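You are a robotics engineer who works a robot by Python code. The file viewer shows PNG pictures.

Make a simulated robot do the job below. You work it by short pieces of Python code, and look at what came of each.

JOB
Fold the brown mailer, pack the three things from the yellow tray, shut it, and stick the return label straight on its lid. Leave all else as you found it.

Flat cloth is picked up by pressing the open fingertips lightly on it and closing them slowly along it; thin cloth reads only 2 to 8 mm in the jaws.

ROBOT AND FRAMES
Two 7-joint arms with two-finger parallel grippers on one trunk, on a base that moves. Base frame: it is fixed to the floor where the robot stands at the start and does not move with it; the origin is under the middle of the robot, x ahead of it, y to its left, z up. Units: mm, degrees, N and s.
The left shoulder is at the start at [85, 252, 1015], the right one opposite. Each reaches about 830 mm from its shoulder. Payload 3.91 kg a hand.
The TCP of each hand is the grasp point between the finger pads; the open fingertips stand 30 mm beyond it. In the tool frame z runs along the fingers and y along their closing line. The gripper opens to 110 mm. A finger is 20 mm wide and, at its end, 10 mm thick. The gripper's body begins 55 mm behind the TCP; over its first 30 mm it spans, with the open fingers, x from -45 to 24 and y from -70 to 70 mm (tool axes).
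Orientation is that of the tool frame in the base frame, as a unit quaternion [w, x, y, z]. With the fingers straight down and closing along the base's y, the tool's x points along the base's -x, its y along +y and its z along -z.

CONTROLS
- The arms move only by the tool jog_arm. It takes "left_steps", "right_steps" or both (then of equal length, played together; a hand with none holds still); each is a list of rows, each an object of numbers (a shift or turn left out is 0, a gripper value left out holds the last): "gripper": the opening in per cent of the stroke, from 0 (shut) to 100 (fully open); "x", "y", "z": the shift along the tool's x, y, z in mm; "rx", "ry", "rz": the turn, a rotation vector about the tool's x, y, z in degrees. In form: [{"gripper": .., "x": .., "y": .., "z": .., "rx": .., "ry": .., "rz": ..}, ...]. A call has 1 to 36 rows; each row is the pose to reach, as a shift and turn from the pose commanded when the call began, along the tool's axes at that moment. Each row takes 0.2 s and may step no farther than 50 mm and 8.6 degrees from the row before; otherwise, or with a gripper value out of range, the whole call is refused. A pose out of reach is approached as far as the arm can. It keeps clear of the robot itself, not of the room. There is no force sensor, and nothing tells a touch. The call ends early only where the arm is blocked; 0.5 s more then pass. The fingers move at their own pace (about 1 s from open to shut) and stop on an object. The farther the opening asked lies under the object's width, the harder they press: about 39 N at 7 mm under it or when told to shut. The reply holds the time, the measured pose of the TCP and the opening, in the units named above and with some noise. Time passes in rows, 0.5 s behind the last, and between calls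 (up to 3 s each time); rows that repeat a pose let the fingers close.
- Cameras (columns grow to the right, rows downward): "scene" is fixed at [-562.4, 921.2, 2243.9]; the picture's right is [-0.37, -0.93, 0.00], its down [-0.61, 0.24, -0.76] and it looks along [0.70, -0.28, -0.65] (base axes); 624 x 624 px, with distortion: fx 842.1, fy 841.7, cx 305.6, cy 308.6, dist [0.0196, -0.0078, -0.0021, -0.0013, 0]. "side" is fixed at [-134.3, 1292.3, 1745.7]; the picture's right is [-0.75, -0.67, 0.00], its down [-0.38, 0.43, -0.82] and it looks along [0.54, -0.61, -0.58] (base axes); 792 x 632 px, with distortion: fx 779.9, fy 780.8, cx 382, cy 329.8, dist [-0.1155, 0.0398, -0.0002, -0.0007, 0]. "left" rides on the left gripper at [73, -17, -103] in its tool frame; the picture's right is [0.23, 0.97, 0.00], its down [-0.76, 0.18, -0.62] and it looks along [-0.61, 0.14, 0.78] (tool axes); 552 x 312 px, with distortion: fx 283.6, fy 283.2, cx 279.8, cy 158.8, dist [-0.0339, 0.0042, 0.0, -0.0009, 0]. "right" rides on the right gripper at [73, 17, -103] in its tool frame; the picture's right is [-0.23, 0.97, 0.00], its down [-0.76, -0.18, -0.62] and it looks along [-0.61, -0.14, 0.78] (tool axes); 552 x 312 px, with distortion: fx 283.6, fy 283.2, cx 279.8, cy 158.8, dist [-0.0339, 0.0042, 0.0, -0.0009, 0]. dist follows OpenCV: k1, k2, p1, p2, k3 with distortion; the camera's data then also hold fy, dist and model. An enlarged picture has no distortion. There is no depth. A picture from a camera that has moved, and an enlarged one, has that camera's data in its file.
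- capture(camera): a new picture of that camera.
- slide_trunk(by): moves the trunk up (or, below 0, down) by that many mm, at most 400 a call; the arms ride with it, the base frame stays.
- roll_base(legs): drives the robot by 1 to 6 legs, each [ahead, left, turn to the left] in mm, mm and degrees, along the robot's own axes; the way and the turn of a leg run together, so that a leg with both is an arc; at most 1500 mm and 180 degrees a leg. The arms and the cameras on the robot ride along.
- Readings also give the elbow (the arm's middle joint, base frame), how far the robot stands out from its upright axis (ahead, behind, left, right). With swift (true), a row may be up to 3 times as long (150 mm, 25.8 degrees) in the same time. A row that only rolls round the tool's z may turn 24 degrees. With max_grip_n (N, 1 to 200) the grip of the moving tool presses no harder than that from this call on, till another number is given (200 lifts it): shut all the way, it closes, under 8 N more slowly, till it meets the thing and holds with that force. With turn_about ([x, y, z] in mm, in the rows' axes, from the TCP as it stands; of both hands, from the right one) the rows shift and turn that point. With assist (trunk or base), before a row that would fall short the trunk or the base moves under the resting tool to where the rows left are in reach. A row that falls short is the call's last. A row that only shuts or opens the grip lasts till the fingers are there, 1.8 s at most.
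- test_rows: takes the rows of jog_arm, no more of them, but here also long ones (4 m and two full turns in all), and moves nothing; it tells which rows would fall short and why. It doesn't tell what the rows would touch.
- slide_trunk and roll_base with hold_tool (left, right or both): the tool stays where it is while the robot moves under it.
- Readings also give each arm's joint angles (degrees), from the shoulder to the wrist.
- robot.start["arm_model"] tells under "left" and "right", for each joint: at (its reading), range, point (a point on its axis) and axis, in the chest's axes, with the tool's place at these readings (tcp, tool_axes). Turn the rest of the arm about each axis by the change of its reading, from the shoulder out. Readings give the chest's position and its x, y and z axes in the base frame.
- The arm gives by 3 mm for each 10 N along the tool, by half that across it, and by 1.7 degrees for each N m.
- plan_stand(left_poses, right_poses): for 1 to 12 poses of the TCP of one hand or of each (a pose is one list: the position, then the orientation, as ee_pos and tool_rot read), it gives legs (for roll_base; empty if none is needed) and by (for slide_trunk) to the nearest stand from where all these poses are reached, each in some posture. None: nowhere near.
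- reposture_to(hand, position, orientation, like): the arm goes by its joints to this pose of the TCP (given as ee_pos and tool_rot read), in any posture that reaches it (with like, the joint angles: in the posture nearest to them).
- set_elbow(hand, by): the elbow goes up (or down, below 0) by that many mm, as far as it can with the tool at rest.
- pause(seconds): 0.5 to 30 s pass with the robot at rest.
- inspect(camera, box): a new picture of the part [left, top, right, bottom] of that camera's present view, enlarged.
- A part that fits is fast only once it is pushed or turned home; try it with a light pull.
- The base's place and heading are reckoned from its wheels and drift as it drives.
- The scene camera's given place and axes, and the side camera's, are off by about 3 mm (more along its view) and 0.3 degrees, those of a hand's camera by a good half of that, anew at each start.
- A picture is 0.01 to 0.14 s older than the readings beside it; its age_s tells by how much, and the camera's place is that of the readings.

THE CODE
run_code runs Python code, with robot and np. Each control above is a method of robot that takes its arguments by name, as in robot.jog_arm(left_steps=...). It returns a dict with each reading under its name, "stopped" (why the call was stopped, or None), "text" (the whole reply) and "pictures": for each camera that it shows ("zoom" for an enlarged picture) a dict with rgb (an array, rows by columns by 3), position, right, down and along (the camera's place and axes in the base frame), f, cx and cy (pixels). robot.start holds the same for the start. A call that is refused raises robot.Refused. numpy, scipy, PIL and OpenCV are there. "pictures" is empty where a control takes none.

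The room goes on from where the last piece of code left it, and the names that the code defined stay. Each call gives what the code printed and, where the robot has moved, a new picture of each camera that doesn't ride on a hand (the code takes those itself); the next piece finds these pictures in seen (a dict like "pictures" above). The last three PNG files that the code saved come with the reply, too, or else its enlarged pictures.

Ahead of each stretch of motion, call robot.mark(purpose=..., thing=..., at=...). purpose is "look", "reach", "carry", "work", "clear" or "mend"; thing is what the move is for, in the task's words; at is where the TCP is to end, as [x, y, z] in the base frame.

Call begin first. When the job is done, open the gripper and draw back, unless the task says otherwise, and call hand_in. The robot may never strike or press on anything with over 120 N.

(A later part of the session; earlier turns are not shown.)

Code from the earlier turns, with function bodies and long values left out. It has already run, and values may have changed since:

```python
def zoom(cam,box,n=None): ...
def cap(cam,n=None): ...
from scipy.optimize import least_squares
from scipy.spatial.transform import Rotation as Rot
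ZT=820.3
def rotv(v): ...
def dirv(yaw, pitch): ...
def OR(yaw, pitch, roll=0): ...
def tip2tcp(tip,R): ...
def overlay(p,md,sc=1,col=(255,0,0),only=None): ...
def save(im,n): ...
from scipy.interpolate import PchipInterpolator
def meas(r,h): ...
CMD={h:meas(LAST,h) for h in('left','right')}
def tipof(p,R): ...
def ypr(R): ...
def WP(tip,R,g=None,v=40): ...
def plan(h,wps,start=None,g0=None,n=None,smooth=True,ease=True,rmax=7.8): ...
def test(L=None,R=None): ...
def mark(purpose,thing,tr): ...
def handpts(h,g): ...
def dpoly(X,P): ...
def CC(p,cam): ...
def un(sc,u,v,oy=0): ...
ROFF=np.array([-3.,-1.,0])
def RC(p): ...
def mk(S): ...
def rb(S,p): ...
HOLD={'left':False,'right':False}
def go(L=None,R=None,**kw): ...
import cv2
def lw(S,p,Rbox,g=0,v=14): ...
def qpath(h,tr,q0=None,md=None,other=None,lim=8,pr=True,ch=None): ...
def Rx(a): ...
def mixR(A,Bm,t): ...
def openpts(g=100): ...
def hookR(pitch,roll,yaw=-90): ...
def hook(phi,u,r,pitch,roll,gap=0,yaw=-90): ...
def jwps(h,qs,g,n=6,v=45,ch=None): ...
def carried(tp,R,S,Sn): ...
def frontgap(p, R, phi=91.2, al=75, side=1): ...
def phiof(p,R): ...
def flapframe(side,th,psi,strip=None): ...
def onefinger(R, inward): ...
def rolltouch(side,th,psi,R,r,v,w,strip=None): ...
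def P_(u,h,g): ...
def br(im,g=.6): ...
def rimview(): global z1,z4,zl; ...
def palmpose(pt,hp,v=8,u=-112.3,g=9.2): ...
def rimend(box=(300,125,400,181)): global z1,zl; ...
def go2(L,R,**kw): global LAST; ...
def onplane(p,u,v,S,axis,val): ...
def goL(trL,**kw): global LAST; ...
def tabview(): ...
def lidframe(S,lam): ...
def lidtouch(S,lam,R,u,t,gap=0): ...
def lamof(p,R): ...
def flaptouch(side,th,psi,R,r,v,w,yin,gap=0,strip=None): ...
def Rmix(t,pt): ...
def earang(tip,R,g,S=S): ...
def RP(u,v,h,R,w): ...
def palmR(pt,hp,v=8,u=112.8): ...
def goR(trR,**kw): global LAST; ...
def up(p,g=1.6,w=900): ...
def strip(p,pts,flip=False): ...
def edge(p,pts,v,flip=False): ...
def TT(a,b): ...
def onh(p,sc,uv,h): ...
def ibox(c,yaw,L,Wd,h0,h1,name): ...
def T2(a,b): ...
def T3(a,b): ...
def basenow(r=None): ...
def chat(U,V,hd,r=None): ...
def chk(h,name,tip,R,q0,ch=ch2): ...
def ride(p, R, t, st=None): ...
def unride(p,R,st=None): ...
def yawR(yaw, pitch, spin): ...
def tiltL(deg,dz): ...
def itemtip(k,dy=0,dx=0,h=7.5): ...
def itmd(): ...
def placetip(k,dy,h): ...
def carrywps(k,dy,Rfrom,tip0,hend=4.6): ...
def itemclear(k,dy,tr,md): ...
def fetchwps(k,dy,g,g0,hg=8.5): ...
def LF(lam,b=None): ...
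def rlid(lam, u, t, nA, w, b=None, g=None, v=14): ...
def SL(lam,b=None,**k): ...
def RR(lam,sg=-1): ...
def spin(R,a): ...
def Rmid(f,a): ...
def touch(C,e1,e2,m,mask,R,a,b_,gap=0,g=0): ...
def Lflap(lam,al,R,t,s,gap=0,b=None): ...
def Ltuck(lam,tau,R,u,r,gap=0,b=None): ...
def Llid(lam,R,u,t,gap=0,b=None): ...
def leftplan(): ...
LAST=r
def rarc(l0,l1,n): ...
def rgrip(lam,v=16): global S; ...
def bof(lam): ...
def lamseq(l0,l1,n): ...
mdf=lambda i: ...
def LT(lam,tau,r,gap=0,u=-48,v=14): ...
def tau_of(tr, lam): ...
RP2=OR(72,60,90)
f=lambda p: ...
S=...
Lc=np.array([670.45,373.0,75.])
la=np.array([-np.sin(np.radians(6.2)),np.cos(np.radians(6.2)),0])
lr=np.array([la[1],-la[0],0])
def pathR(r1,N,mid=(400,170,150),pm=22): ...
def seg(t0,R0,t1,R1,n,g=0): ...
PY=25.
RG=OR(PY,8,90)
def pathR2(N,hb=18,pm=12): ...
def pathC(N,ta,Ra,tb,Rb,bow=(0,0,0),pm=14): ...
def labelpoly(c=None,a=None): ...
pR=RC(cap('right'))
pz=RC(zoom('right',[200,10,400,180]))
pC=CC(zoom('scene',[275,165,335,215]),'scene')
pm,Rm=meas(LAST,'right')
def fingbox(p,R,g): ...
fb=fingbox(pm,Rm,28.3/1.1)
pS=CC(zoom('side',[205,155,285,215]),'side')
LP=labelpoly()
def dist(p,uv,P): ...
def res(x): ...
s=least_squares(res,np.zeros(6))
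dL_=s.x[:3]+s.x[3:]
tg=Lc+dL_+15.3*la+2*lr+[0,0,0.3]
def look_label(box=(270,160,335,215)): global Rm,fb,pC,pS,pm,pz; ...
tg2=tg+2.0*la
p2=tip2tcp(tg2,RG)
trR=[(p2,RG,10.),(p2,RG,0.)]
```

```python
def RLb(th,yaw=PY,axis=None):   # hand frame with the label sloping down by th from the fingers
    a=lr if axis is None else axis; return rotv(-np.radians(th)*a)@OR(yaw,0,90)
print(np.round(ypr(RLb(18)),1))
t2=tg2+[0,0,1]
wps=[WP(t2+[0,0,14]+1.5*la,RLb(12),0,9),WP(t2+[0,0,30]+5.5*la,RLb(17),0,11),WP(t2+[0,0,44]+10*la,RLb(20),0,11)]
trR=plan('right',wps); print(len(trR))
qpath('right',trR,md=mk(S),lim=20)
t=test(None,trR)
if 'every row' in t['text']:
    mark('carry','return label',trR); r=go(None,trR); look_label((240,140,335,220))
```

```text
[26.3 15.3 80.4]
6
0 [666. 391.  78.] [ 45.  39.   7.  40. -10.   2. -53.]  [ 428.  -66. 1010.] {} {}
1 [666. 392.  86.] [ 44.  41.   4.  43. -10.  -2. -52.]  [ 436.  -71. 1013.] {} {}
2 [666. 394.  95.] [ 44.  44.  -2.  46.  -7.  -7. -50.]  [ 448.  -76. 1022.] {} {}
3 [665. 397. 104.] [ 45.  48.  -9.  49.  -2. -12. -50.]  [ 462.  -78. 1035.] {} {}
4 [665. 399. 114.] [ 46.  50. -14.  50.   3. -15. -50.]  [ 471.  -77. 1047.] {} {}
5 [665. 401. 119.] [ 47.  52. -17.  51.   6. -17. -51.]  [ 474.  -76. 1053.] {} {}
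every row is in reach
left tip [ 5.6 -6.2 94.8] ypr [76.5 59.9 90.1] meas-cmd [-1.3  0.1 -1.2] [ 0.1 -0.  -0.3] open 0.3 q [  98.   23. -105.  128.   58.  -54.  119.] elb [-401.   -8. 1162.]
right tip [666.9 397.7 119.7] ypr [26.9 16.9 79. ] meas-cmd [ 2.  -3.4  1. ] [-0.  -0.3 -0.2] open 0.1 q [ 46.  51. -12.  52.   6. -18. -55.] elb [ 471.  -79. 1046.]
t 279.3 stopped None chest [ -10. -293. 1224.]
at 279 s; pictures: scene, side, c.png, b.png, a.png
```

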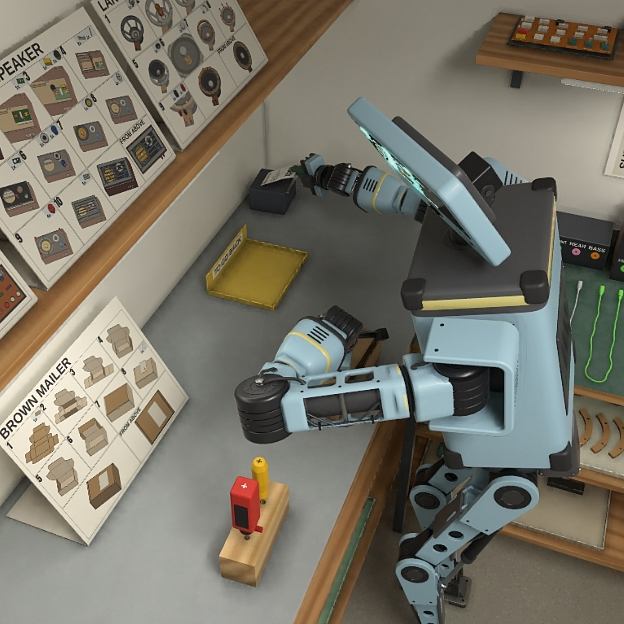

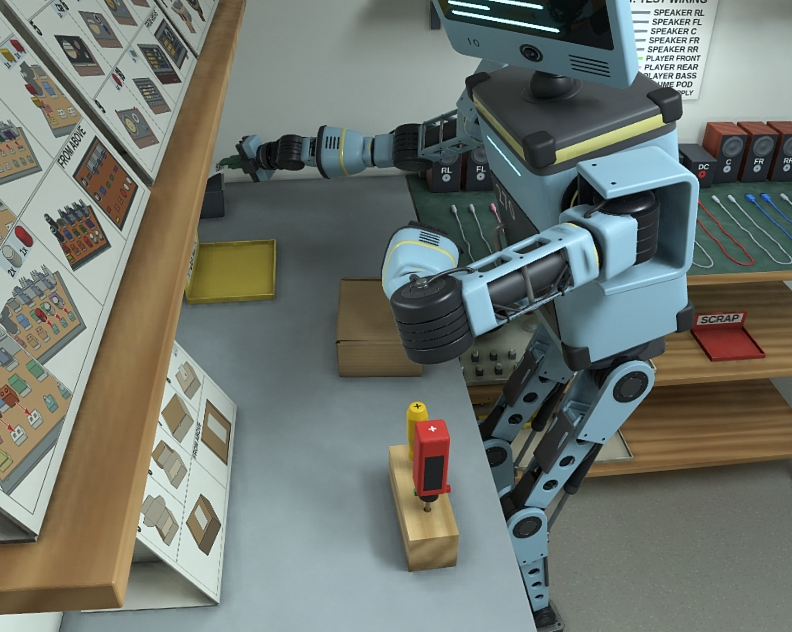

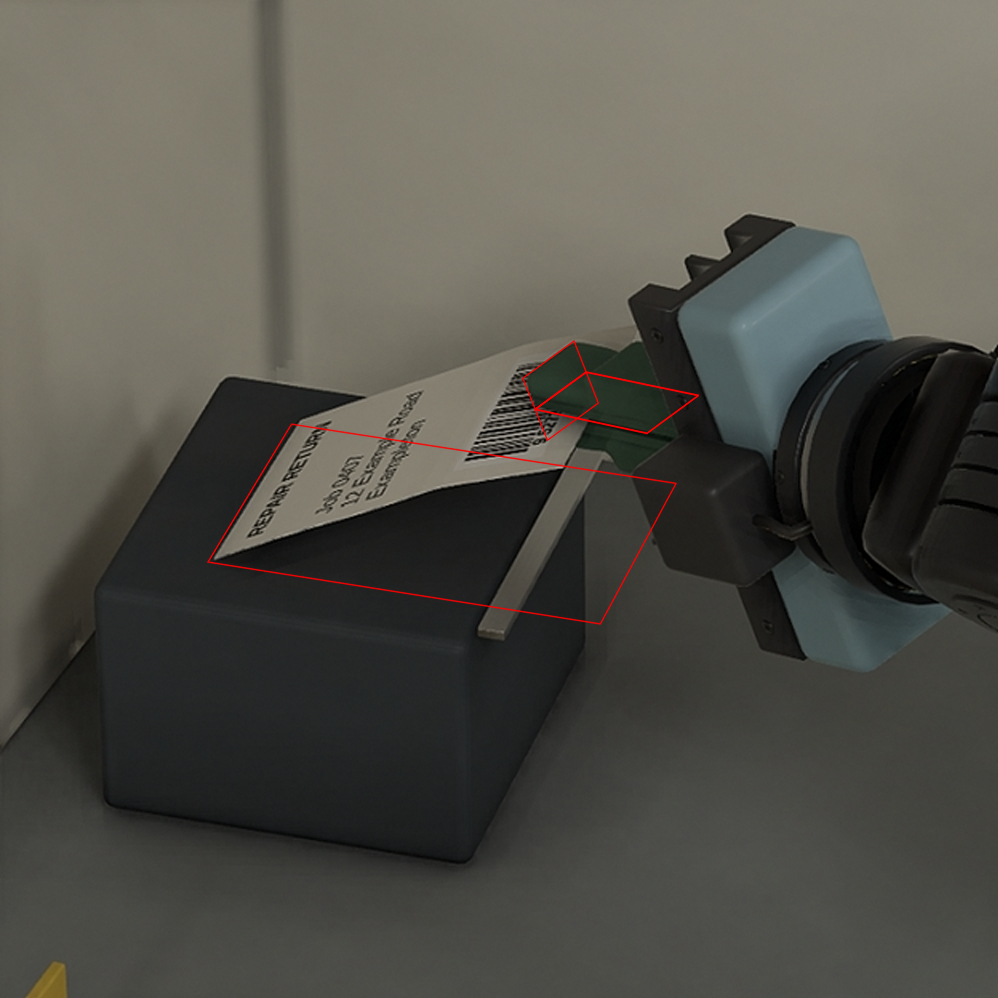

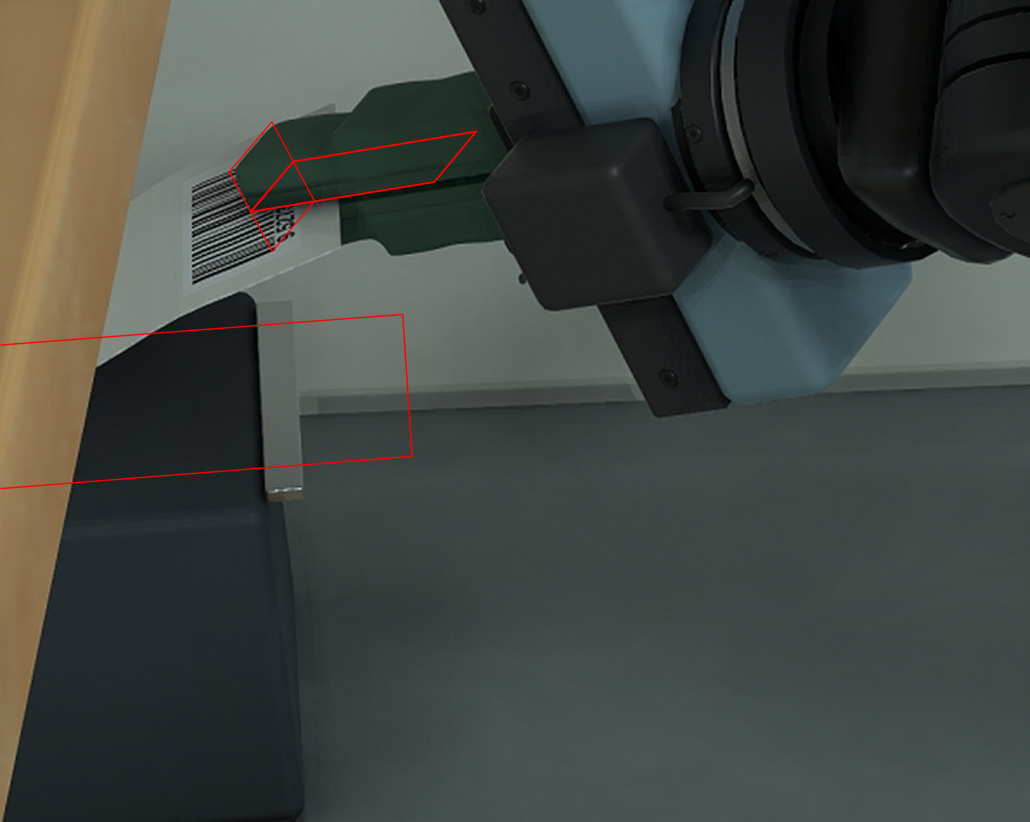

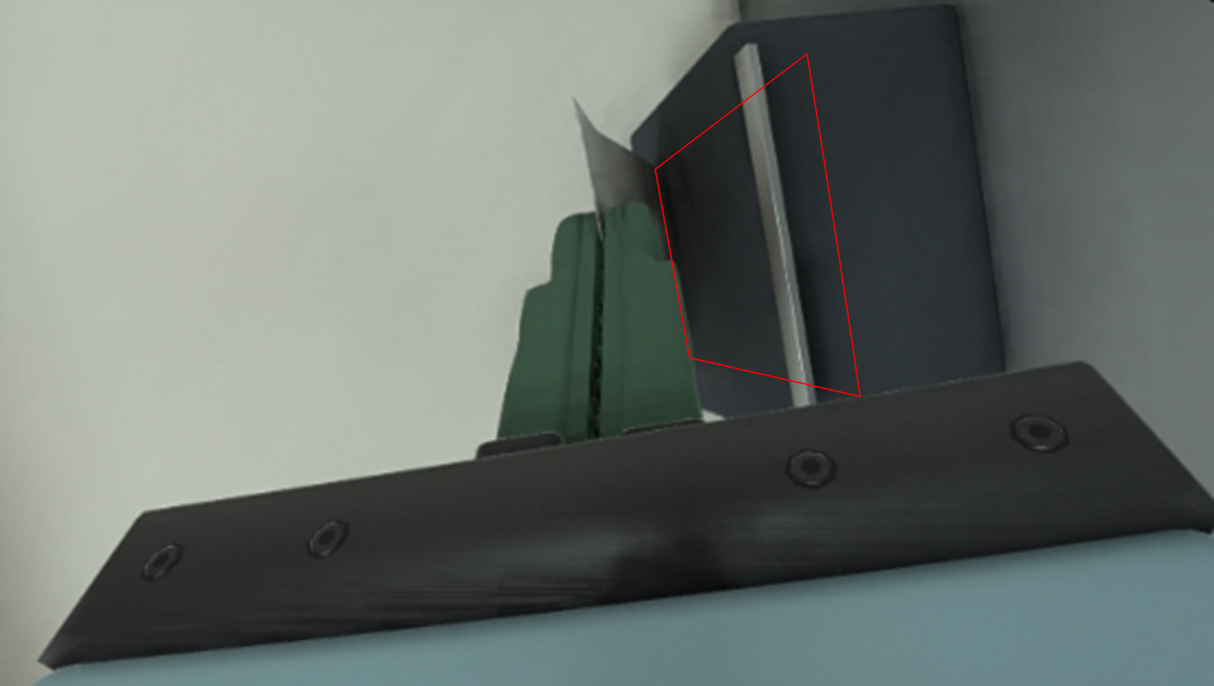

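```python
LH=dict(rel=-31.3,dep=14.2,lat=2.9,k=(11,4))
def labpolys(p,R,LH=LH,k=None):
    # label in the right hand (roll +90: tool y points down); returns polygons in bench coordinates
    a=np.radians(LH['rel']); up_=-R[:,1]; ax=np.cos(a)*R[:,2]+np.sin(a)*R[:,0]; rr=np.cross(ax,up_)
    c=p+30*R[:,2]-LH['dep']*ax-LH['lat']*rr; out={}; ang=0
    for i,kk in enumerate((0,)+tuple(k or LH['k'])):
        ang+=np.radians(kk); d=np.cos(ang)*ax-np.sin(ang)*up_; c2=c+38.33*d
        out['L%d'%i]=np.array([c-38*rr,c+38*rr,c2+38*rr,c2-38*rr]); c=c2
    return out
pm,Rm=meas(LAST,'right'); save(overlay(pC,labpolys(pm-np.array([-5.2,.7,-1.6]),Rm),1.6),'c.png')
def Rlab(yawlab,th,rel=None):  # right-hand frame for a label whose axis has the bench yaw yawlab (clockwise from +V) and slopes down by th
    rel=LH['rel'] if rel is None else rel; a=dirv(yawlab,0); rr=np.array([a[1],-a[0],0]); return rotv(-np.radians(th)*rr)@OR(yawlab-rel,0,90)
yl1=-180-S['yaw']
th_=rb(S,np.array([15,47,128.])); Rh=Rlab(yl1,11)
ta=tipof(*CMD['right']); Ra=CMD['right'][1]
def carry(N):
    w=np.ones(N); w[0]=w[-1]=.5; s=np.cumsum(w)/w.sum(); out=[]
    wa=ta-220*Ra[:,2]; wb=th_-220*Rh[:,2]
    for x in s:
        xy=np.interp(x,[0,.04,.12,1],[0,0.003,.06,1]) 
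        R=Rlab(-6.2+(yl1+6.2)*xy,np.interp(x,[0,.2,.8,1],[20,8,8,11]))
        wr=wa+(wb-wa)*xy+np.array([0,-75,0])*np.sin(np.pi*xy); tip=wr+220*R[:,2]
        tip[2]=PchipInterpolator([0,.06,.16,.75,1],[ta[2],ta[2]+18,ta[2]+34,150,th_[2]])(x)
        out.append((tip2tcp(tip,R),R,0.))
    return out
trR=carry(26)
print(max(np.degrees(np.linalg.norm(Rot.from_matrix(a[1]@b[1].T).as_rotvec())) for a,b in zip(trR[1:],trR[:-1])),max(np.linalg.norm(a[0]-b[0]) for a,b in zip(trR[1:],trR[:-1])))
trL=plan('left',[lw(S,np.array([-42,-48,160.]),RP2,0,7)])
qpath('left',trL[-1:],md=mk(S))
q4=qpath('right',trR,md=mk(S),lim=20,other=trL[-1])
XL=np.vstack(list(handpts('left',0).values()))@trL[-1][1].T+trL[-1][0]
for i,t in enumerate(trR):
    P=labpolys(t[0],t[1]); print(i,(P['L2'][2]-[0,0,ZT]).round(),(P['L2'][3]-[0,0,ZT]).round(),round(min(dpoly(XL,Q).min() for Q in P.values())))
# what the left camera would see
pL=cap('left'); pl0,Rl0=meas(LAST,'left'); M=trL[-1][1]@Rl0.T
mv=lambda Q:(Q-trL[-1][0])@M+pl0
im=overlay({**pL,'rgb':pL['rgb']//3},{k:mv(v) for k,v in {**labpolys(*trR[-1][:2]),'l':mk(S)['l']}.items()},2); save(im,'a.png')
test(trL,trR)
```

```text
7.633134387489701 41.94252899700691
0 [-20. -10. 160.] [ 106.   28. -100.  134.   69.  -56.  117.]  [-433.  -19. 1210.] {} {}
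0 [664. 402. 125.] [ 46.  51. -12.  52.   7. -17. -55.]  [ 473.  -78. 1046.] {} {}
1 [648. 406. 137.] [ 44.  51. -11.  56.   7. -16. -54.]  [ 476.  -84. 1044.] {} {}
2 [619. 409. 145.] [ 41.  52. -12.  60.   9. -13. -53.]  [ 481.  -95. 1042.] {} {}
3 [582. 410. 152.] [ 38.  54. -13.  65.  12. -10. -53.]  [ 487. -105. 1042.] {} {}
4 [537. 407. 153.] [ 36.  55. -15.  70.  14.  -5. -52.]  [ 491. -115. 1041.] {} {}
5 [492. 401. 153.] [ 34.  57. -18.  74.  16.  -1. -51.]  [ 498. -122. 1046.] {} {}
6 [448. 391. 153.] [ 34.  60. -23.  79.  17.   2. -49.]  [ 507. -127. 1057.] {} {}
7 [404. 379. 153.] [ 35.  62. -28.  83.  18.   5. -48.]  [ 513. -127. 1067.] {} {}
8 [361. 364. 152.] [ 37.  64. -35.  86.  18.   9. -47.]  [ 518. -125. 1078.] {} {}
9 [319. 347. 152.] [ 40.  66. -41.  89.  16.  12. -44.]  [ 521. -121. 1087.] {} {}
10 [279. 329. 152.] [ 45.  67. -48.  91.  14.  16. -42.]  [ 521. -115. 1095.] {} {}
11 [242. 309. 152.] [ 49.  67. -54.  93.  10.  19. -39.]  [ 520. -107. 1101.] {} {}
12 [207. 288. 152.] [ 54.  67. -60.  95.   6.  23. -36.]  [ 518.  -99. 1104.] {} {}
13 [175. 266. 152.] [ 58.  66. -65.  96.   2.  27. -32.]  [ 513.  -89. 1106.] {} {}
14 [146. 244. 151.] [ 61.  64. -69.  96.  -3.  31. -29.]  [ 507.  -79. 1106.] {} {}
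15 [120. 221. 151.] [ 64.  63. -73.  96.  -6.  35. -27.]  [ 500.  -68. 1105.] {} {}
16 [ 98. 200. 151.] [ 67.  61. -76.  96. -10.  40. -25.]  [ 492.  -57. 1104.] {} {}
17 [ 79. 179. 150.] [ 69.  58. -78.  95. -13.  45. -23.]  [ 482.  -45. 1102.] {} {}
18 [ 63. 159. 150.] [ 71.  56. -80.  93. -15.  50. -22.]  [ 471.  -33. 1100.] {} {}
19 [ 51. 141. 149.] [ 73.  53. -81.  91. -17.  56. -21.]  [ 458.  -21. 1098.] {} {}
20 [ 42. 124. 147.] [ 75.  50. -83.  89. -20.  62. -20.]  [ 444.   -8. 1096.] {} {}
21 [ 37. 110. 144.] [ 76.  46. -84.  86. -21.  69. -20.]  [ 429.    4. 1095.] {} {}
22 [ 35.  98. 140.] [ 78.  43. -86.  83. -23.  75. -21.]  [ 412.   15. 1094.] {} {}
23 [ 35.  89. 135.] [ 79.  39. -87.  79. -25.  82. -22.]  [ 393.   27. 1092.] {} {}
24 [ 38.  82. 130.] [ 80.  36. -88.  74. -27.  89. -24.]  [ 373.   37. 1092.] {} {}
25 [ 40.  80. 128.] [ 81.  34. -89.  72. -28.  93. -25.]  [ 363.   42. 1092.] {} {}
0 [689. 494.  77.] [613. 485.  77.] 744
1 [668. 500.  92.] [593. 488.  92.] 731
2 [631. 506. 105.] [557. 488. 105.] 707
3 [583. 509. 115.] [512. 483. 115.] 676
4 [525. 507. 120.] [458. 473. 120.] 638
5 [467. 499. 122.] [404. 456. 122.] 600
6 [410. 486. 122.] [354. 435. 122.] 561
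7 [355. 468. 122.] [305. 410. 122.] 518
8 [301. 446. 122.] [259. 383. 122.] 471
9 [249. 421. 122.] [215. 353. 122.] 422
10 [201. 393. 121.] [176. 322. 121.] 374
11 [156. 363. 121.] [140. 289. 121.] 329
12 [115. 331. 121.] [109. 255. 121.] 285
13 [ 78. 297. 121.] [ 81. 221. 121.] 243
14 [ 46. 262. 121.] [ 59. 187. 121.] 204
15 [ 18. 227. 120.] [ 41. 155. 120.] 168
16 [ -4. 193. 120.] [ 27. 123. 120.] 136
17 [-21. 159. 120.] [ 18.  94. 120.] 108
18 [-33. 127. 119.] [ 14.  67. 119.] 85
19 [-41.  97. 118.] [ 14.  44. 118.] 69
20 [-43.  69. 116.] [ 18.  23. 116.] 61
21 [-40.  45. 111.] [ 26.   7. 111.] 57
22 [-34.  24. 106.] [ 37.  -5. 106.] 54
23 [-23.   7. 101.] [ 50. -13. 101.] 54
24 [-9. -6. 95.] [ 66. -16.  95.] 58
25 [ -1. -11.  92.] [ 74. -17.  92.] 61
every row is in reach
at 279 s; pictures: scene, side, c.png, a.png
```

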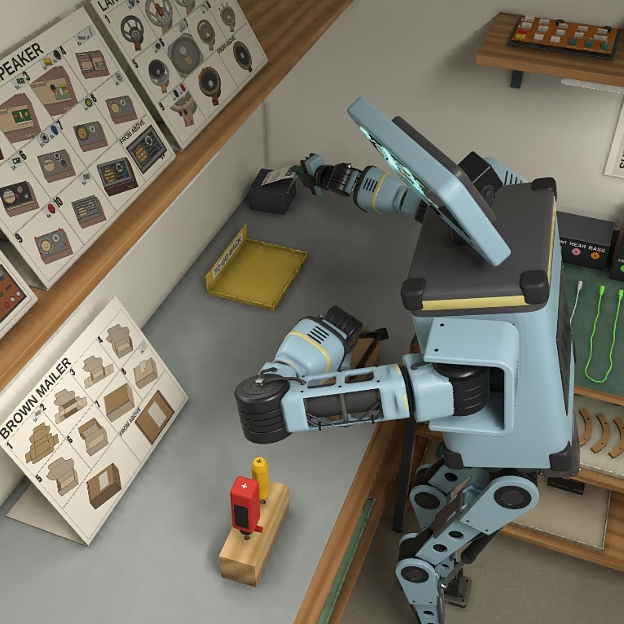

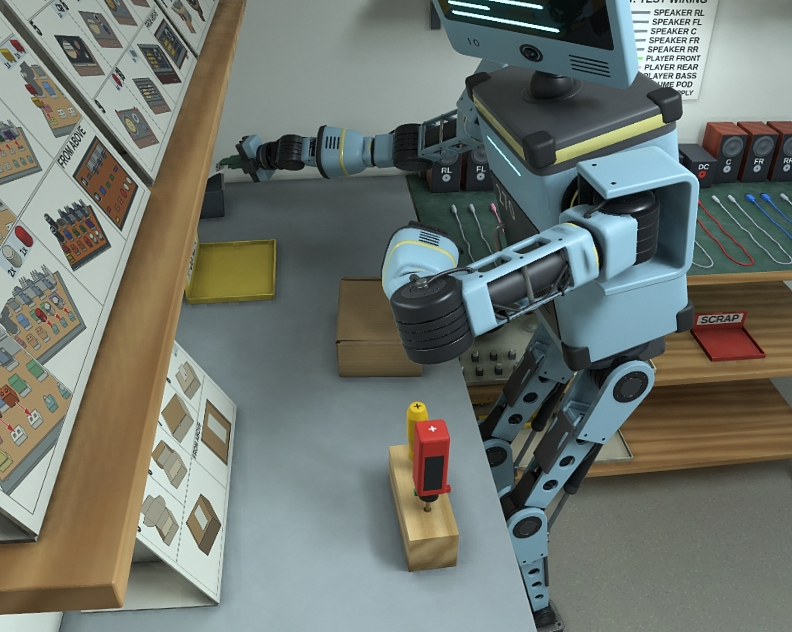

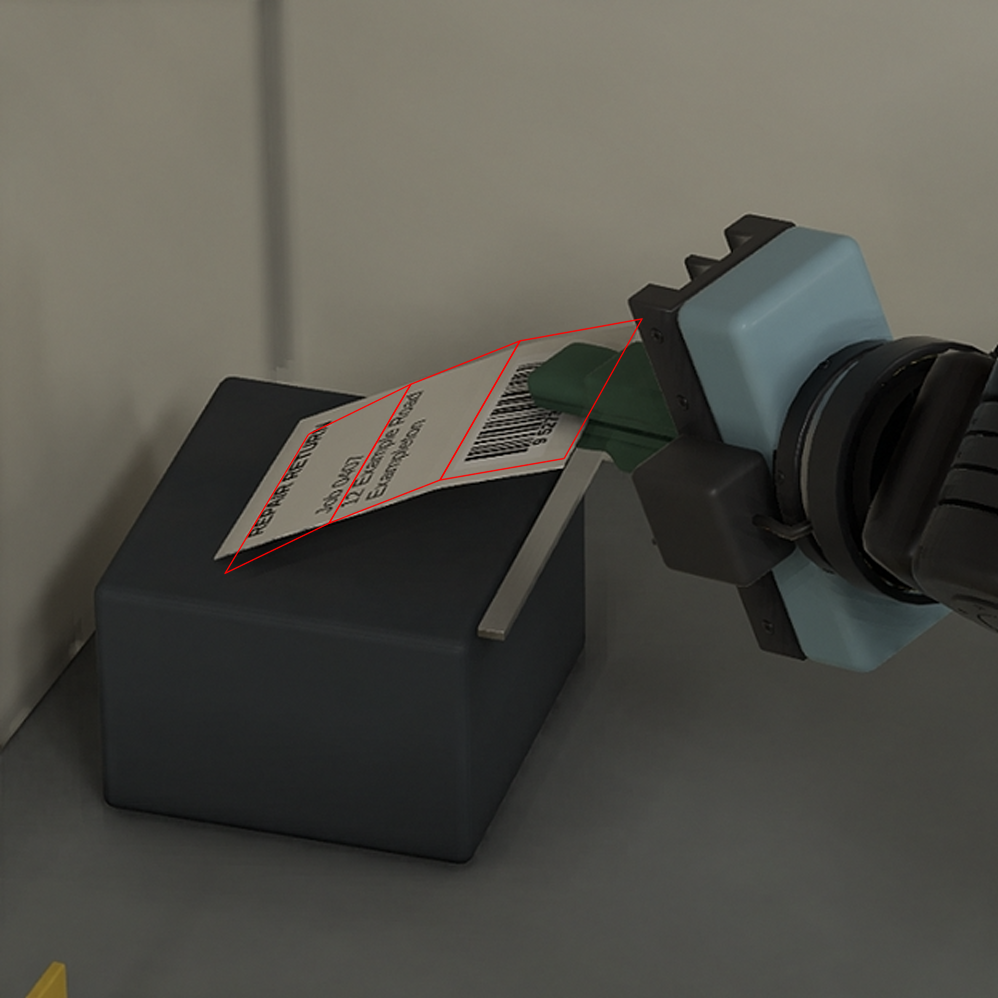

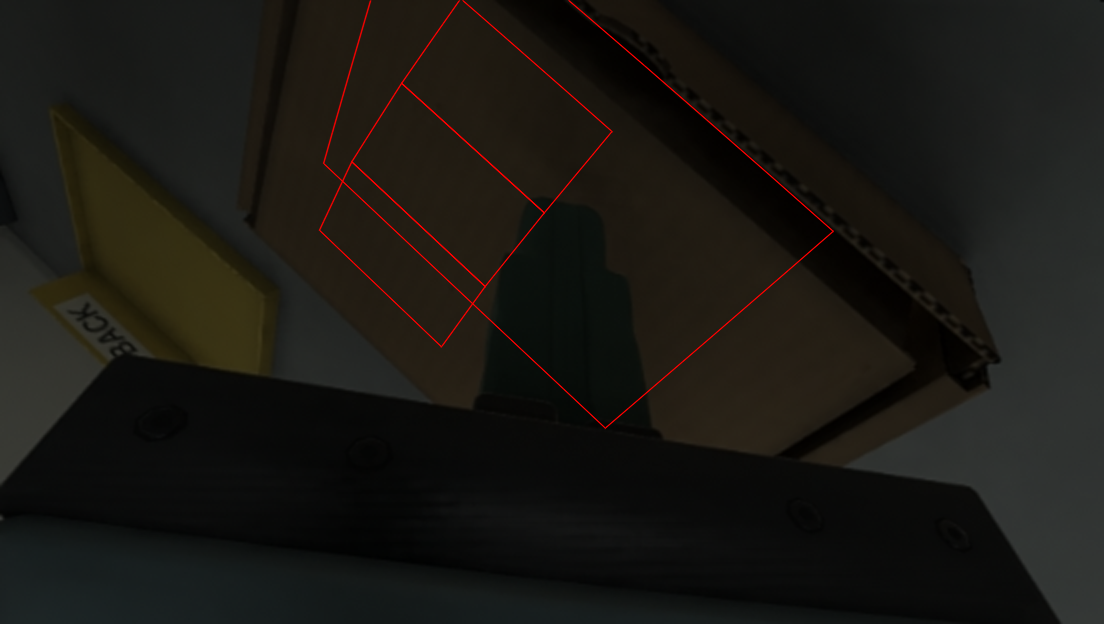

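```python
ta=tipof(*CMD['right'])
trR=plan('right',[WP(ta+[-1,4,10],RLb(16),0,7),WP(ta+[-8,5,26],Rlab(-8,10),0,11)]); print(len(trR))
mark('carry','return label',trR); r=go(None,trR); look_label((235,135,330,215))
save(overlay(pC,labpolys(pm-np.array([-5.2,.7,-1.6]),Rm),1.6),'c.png'); save(overlay(pz,labpolys(pm,Rm),2.2),'a.png')
```

```text
4
left tip [ 5.5 -6.2 94.5] ypr [76.5 59.9 90.1] meas-cmd [-1.5  0.1 -1.5] [ 0.1 -0.  -0.3] open 0.3 q [  98.   23. -105.  128.   58.  -54.  119.] elb [-401.   -8. 1162.]
right tip [658.3 403.1 145.1] ypr [24.1  8.3 84.5] meas-cmd [ 1.2 -3.   0.3] [ 0.2 -0.3 -0.4] open 0.1 q [ 43.  46.  -1.  53.  -2. -10. -52.] elb [ 458.  -84. 1026.]
t 280.3 stopped None chest [ -10. -292. 1224.]
at 280 s; pictures: scene, side, b.png, c.png, a.png
```

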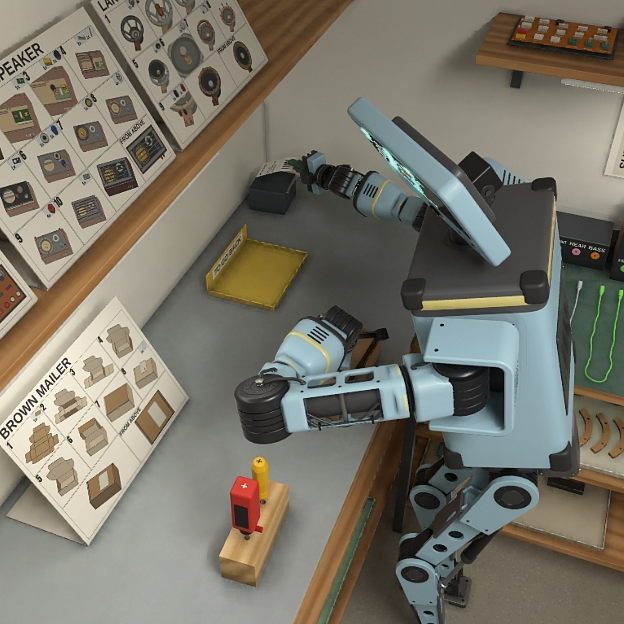

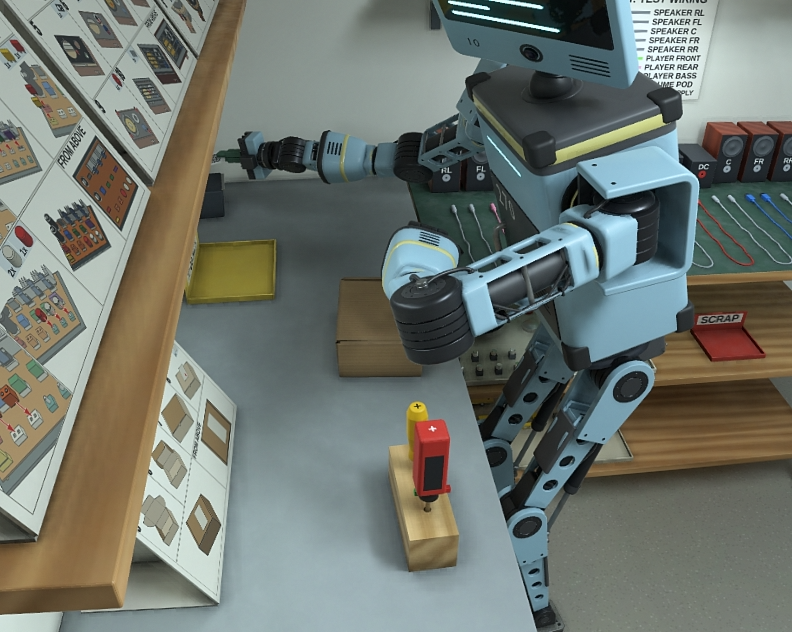

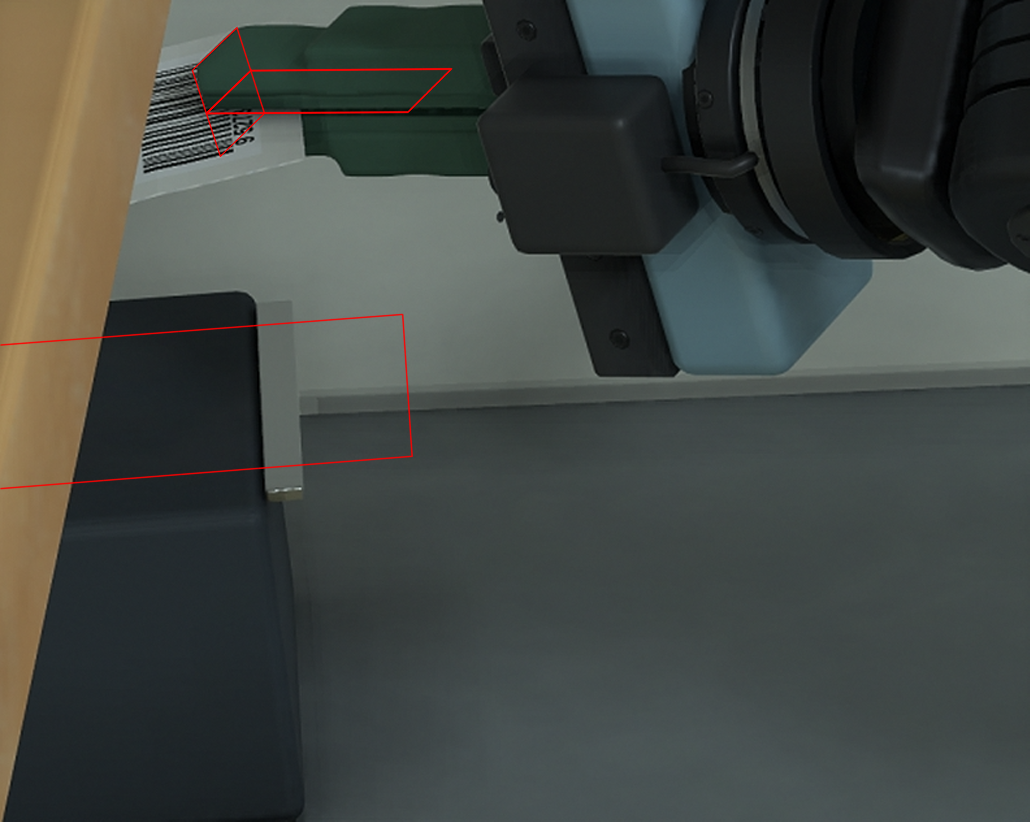

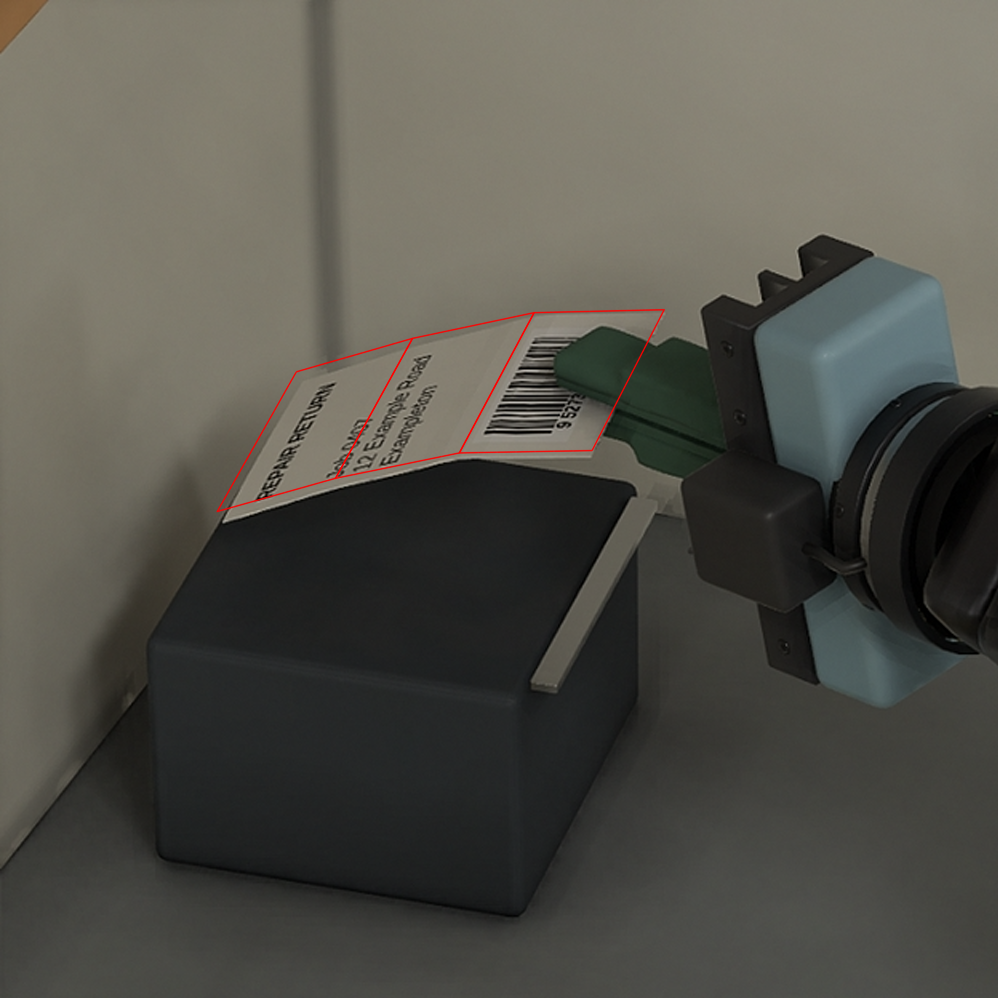

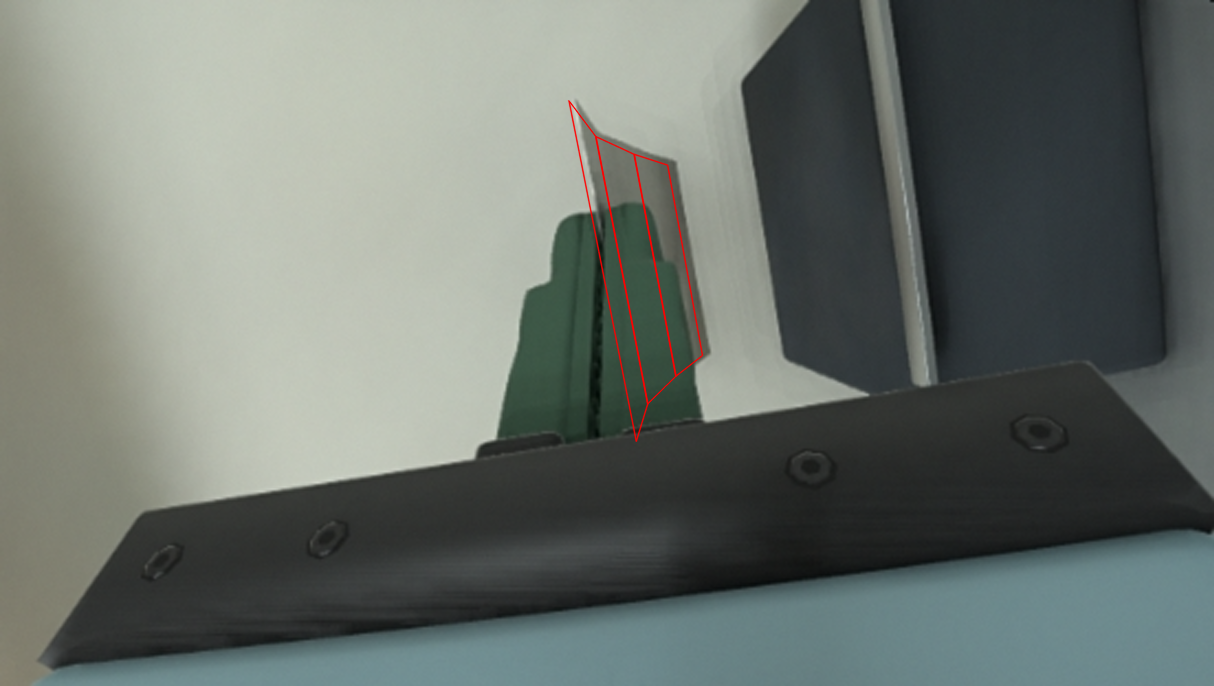

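```python
LH['k']=(12,5)
ta=tipof(*CMD['right']); Ra=CMD['right'][1]
th_=rb(S,np.array([15,46,133.])); Rh=Rlab(yl1,10)
def carry(N):
    w=np.ones(N); w[0]=w[-1]=.5; s=np.cumsum(w)/w.sum(); out=[]
    wa=ta-220*Ra[:,2]; wb=th_-220*Rh[:,2]
    for x in s:
        R=Rlab(-8+(yl1+8)*x,np.interp(x,[0,.2,.8,1],[10,8,8,10]))
        wr=wa+(wb-wa)*x+np.array([0,-75,0])*np.sin(np.pi*x); tip=wr+220*R[:,2]
        tip[2]=PchipInterpolator([0,.12,.72,1],[ta[2],156,152,th_[2]])(x)
        out.append((tip2tcp(tip,R),R,0.))
    return out
trR=carry(24)
print(max(np.degrees(np.linalg.norm(Rot.from_matrix(a[1]@b[1].T).as_rotvec())) for a,b in zip(trR[1:],trR[:-1])),max(np.linalg.norm(a[0]-b[0]) for a,b in zip(trR[1:],trR[:-1])))
print([int(min(P[:,2].min() for P in labpolys(t[0],t[1]).values())-ZT) for t in trR])
trL=plan('left',[lw(S,np.array([-48,-52,158.]),RP2,0,8)]); print(len(trL))
t=test(trL,trR)
if 'every row' in t['text']:
    mark('carry','return label',trR); r=go(trL,trR)
    def look2(sb=(300,240,450,360),cb=(265,270,400,400)):
        global pL,pR,pS,pC,pm,Rm
        pm,Rm=meas(LAST,'right'); md={**labpolys(pm-ROFF,Rm),'l':mk(S)['l']}
        pL=cap('left'); pR=RC(cap('right')); pS=CC(zoom('side',list(sb)),'side'); pC=CC(zoom('scene',list(cb)),'scene')
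        save(np.vstack([overlay(pL,md,2),overlay(pR,md,2)]),'a.png'); save(overlay(pS,md,1.4),'b.png'); save(overlay(pC,md,1.5),'c.png')
    look2()
```

```text
7.308578594737501 42.380623074101166
[111, 117, 121, 122, 123, 123, 123, 122, 122, 122, 122, 121, 121, 120, 120, 119, 119, 118, 116, 112, 108, 103, 99, 97]
10
every row is in reach
left tip [-29.2 -14.7 156.6] ypr [76.5 59.9 90.1] meas-cmd [-2.5 -1.3 -1.4] [ 0.1 -0.  -0.3] open 0.3 q [ 107.   30. -101.  136.   69.  -55.  117.] elb [-440.  -26. 1213.]
right tip [ 41.1  77.7 129.7] ypr [-143.9    8.5   84.9] meas-cmd [ 0.9 -1.1 -3.4] [-0.1 -0.1 -0.3] open 0.1 q [ 77.  34. -83.  72. -31.  94. -22.] elb [ 365.   33. 1083.]
t 285.5 stopped None chest [ -10. -292. 1224.]
at 285 s; pictures: scene, side, a.png, b.png, c.png
```

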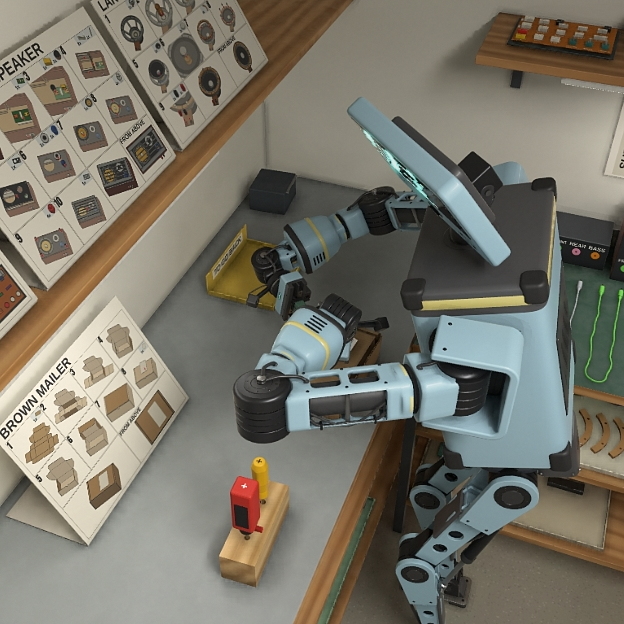

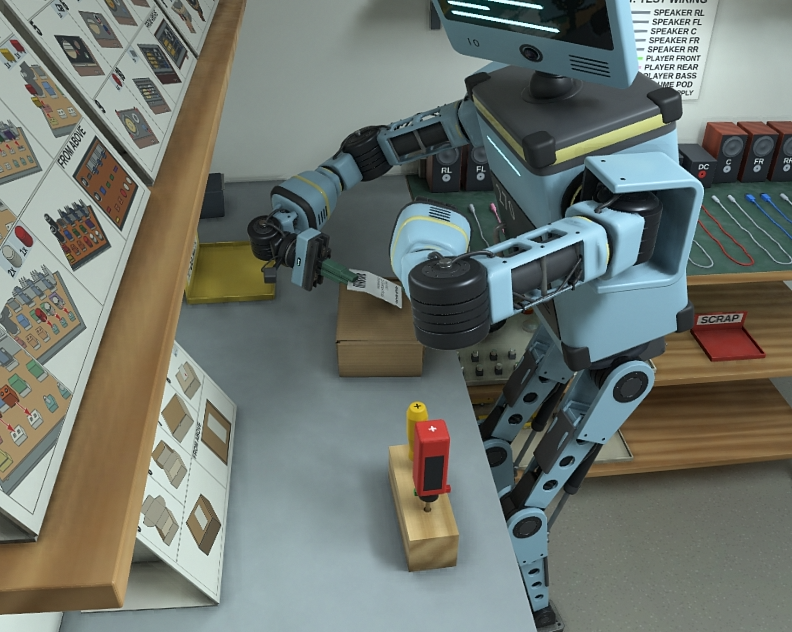

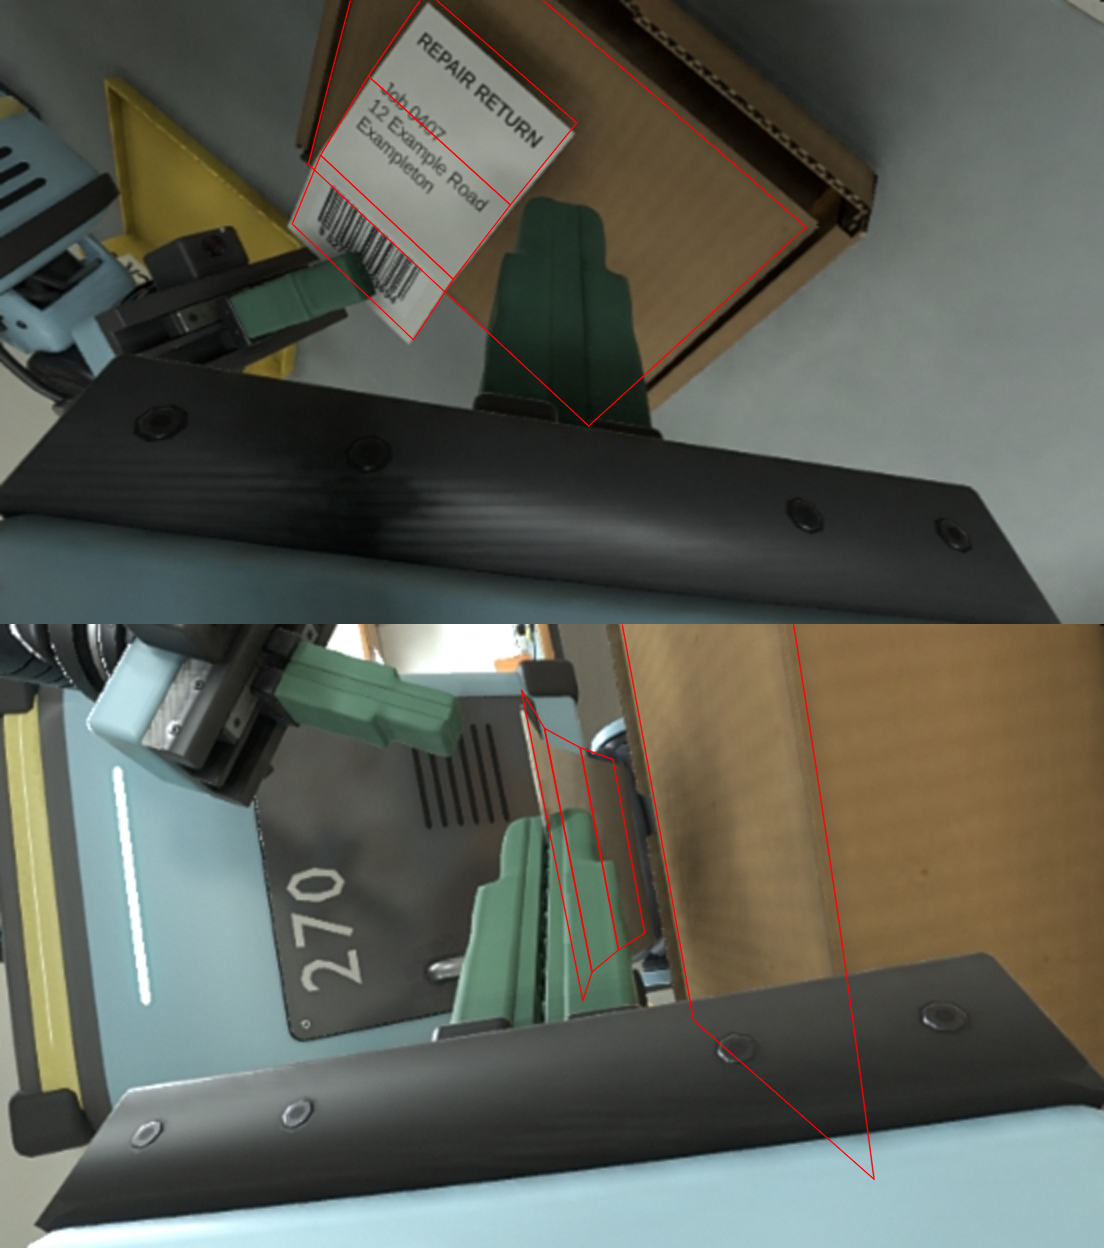

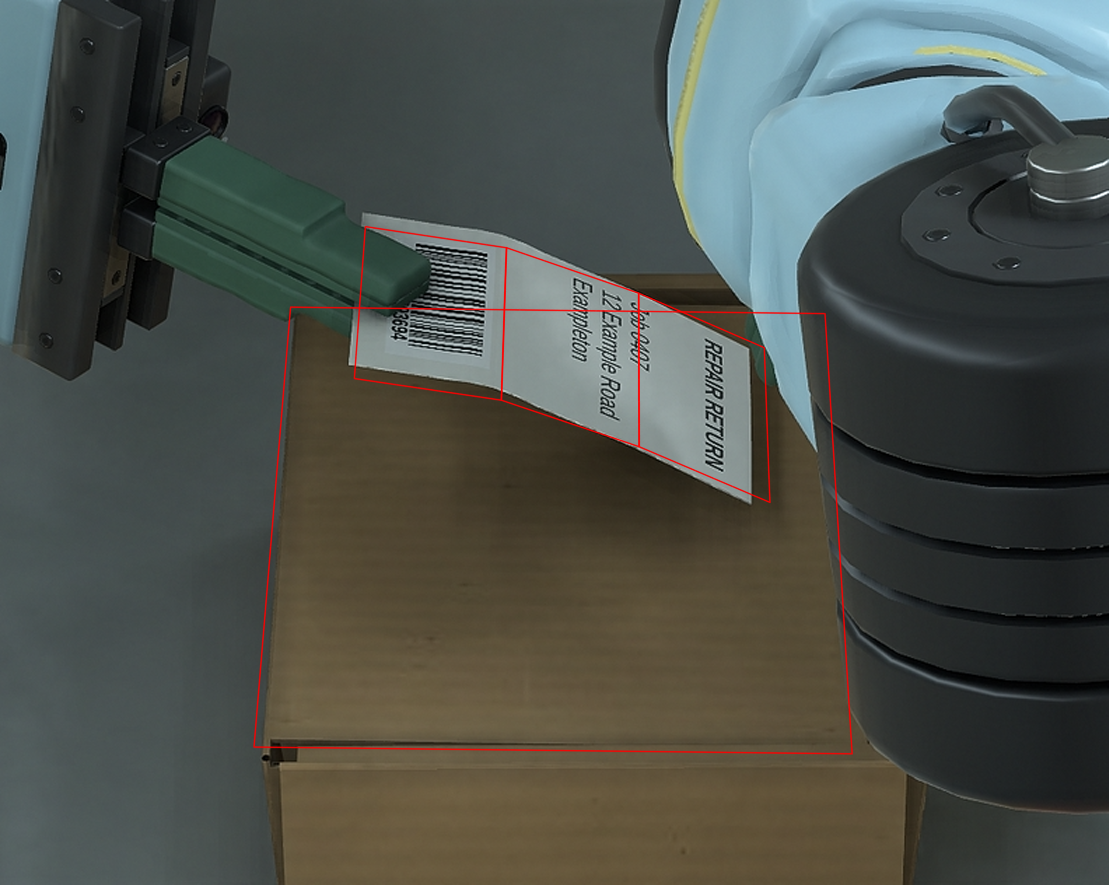

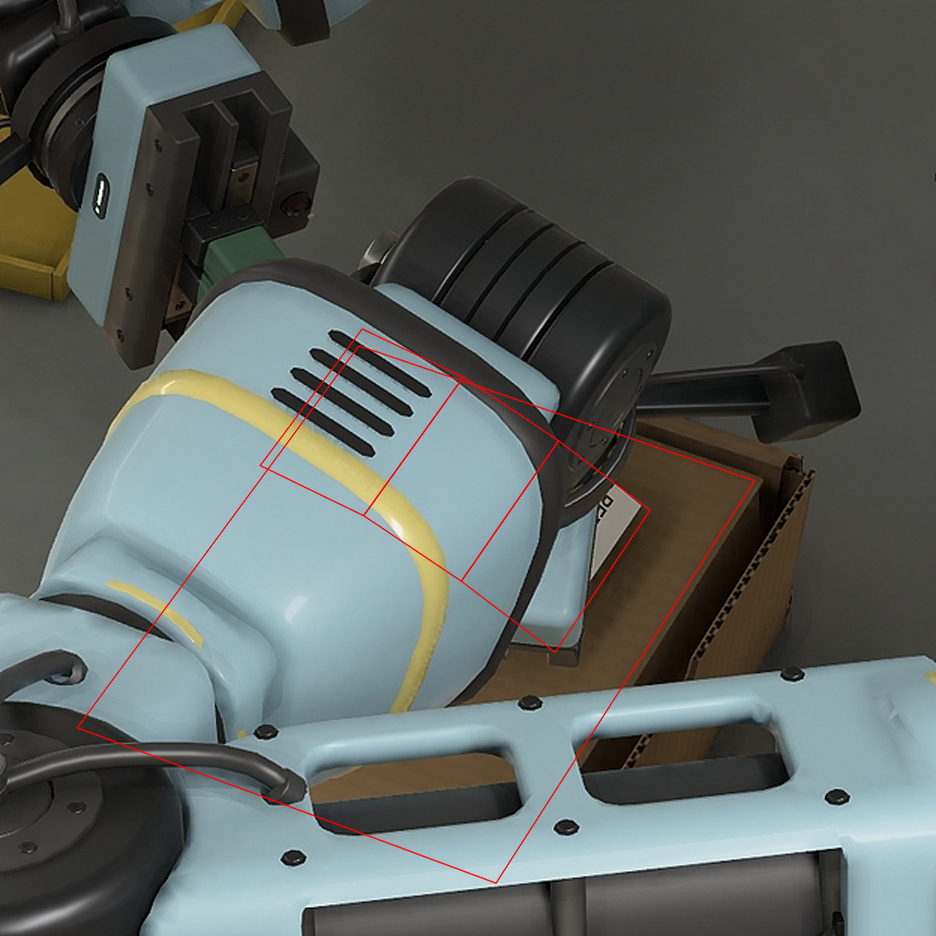

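```python
pS=CC(zoom('side',[325,255,435,350]),'side'); save(cv2.resize(np.clip(pS['rgb']*1.3,0,255).astype(np.uint8),None,fx=1.6,fy=1.6,interpolation=cv2.INTER_CUBIC),'b.png')
pL=cap('left'); save(cv2.resize(np.clip(pL['rgb'][:230,130:460]*1.5,0,255).astype(np.uint8),None,fx=4,fy=4,interpolation=cv2.INTER_CUBIC),'a.png')
pC=CC(zoom('scene',[330,315,390,385]),'scene'); save(cv2.resize(np.clip(pC['rgb']*1.5,0,255).astype(np.uint8),None,fx=1.5,fy=1.5,interpolation=cv2.INTER_CUBIC),'c.png')
```

```text
at 285 s; pictures: b.png, a.png, c.png
```

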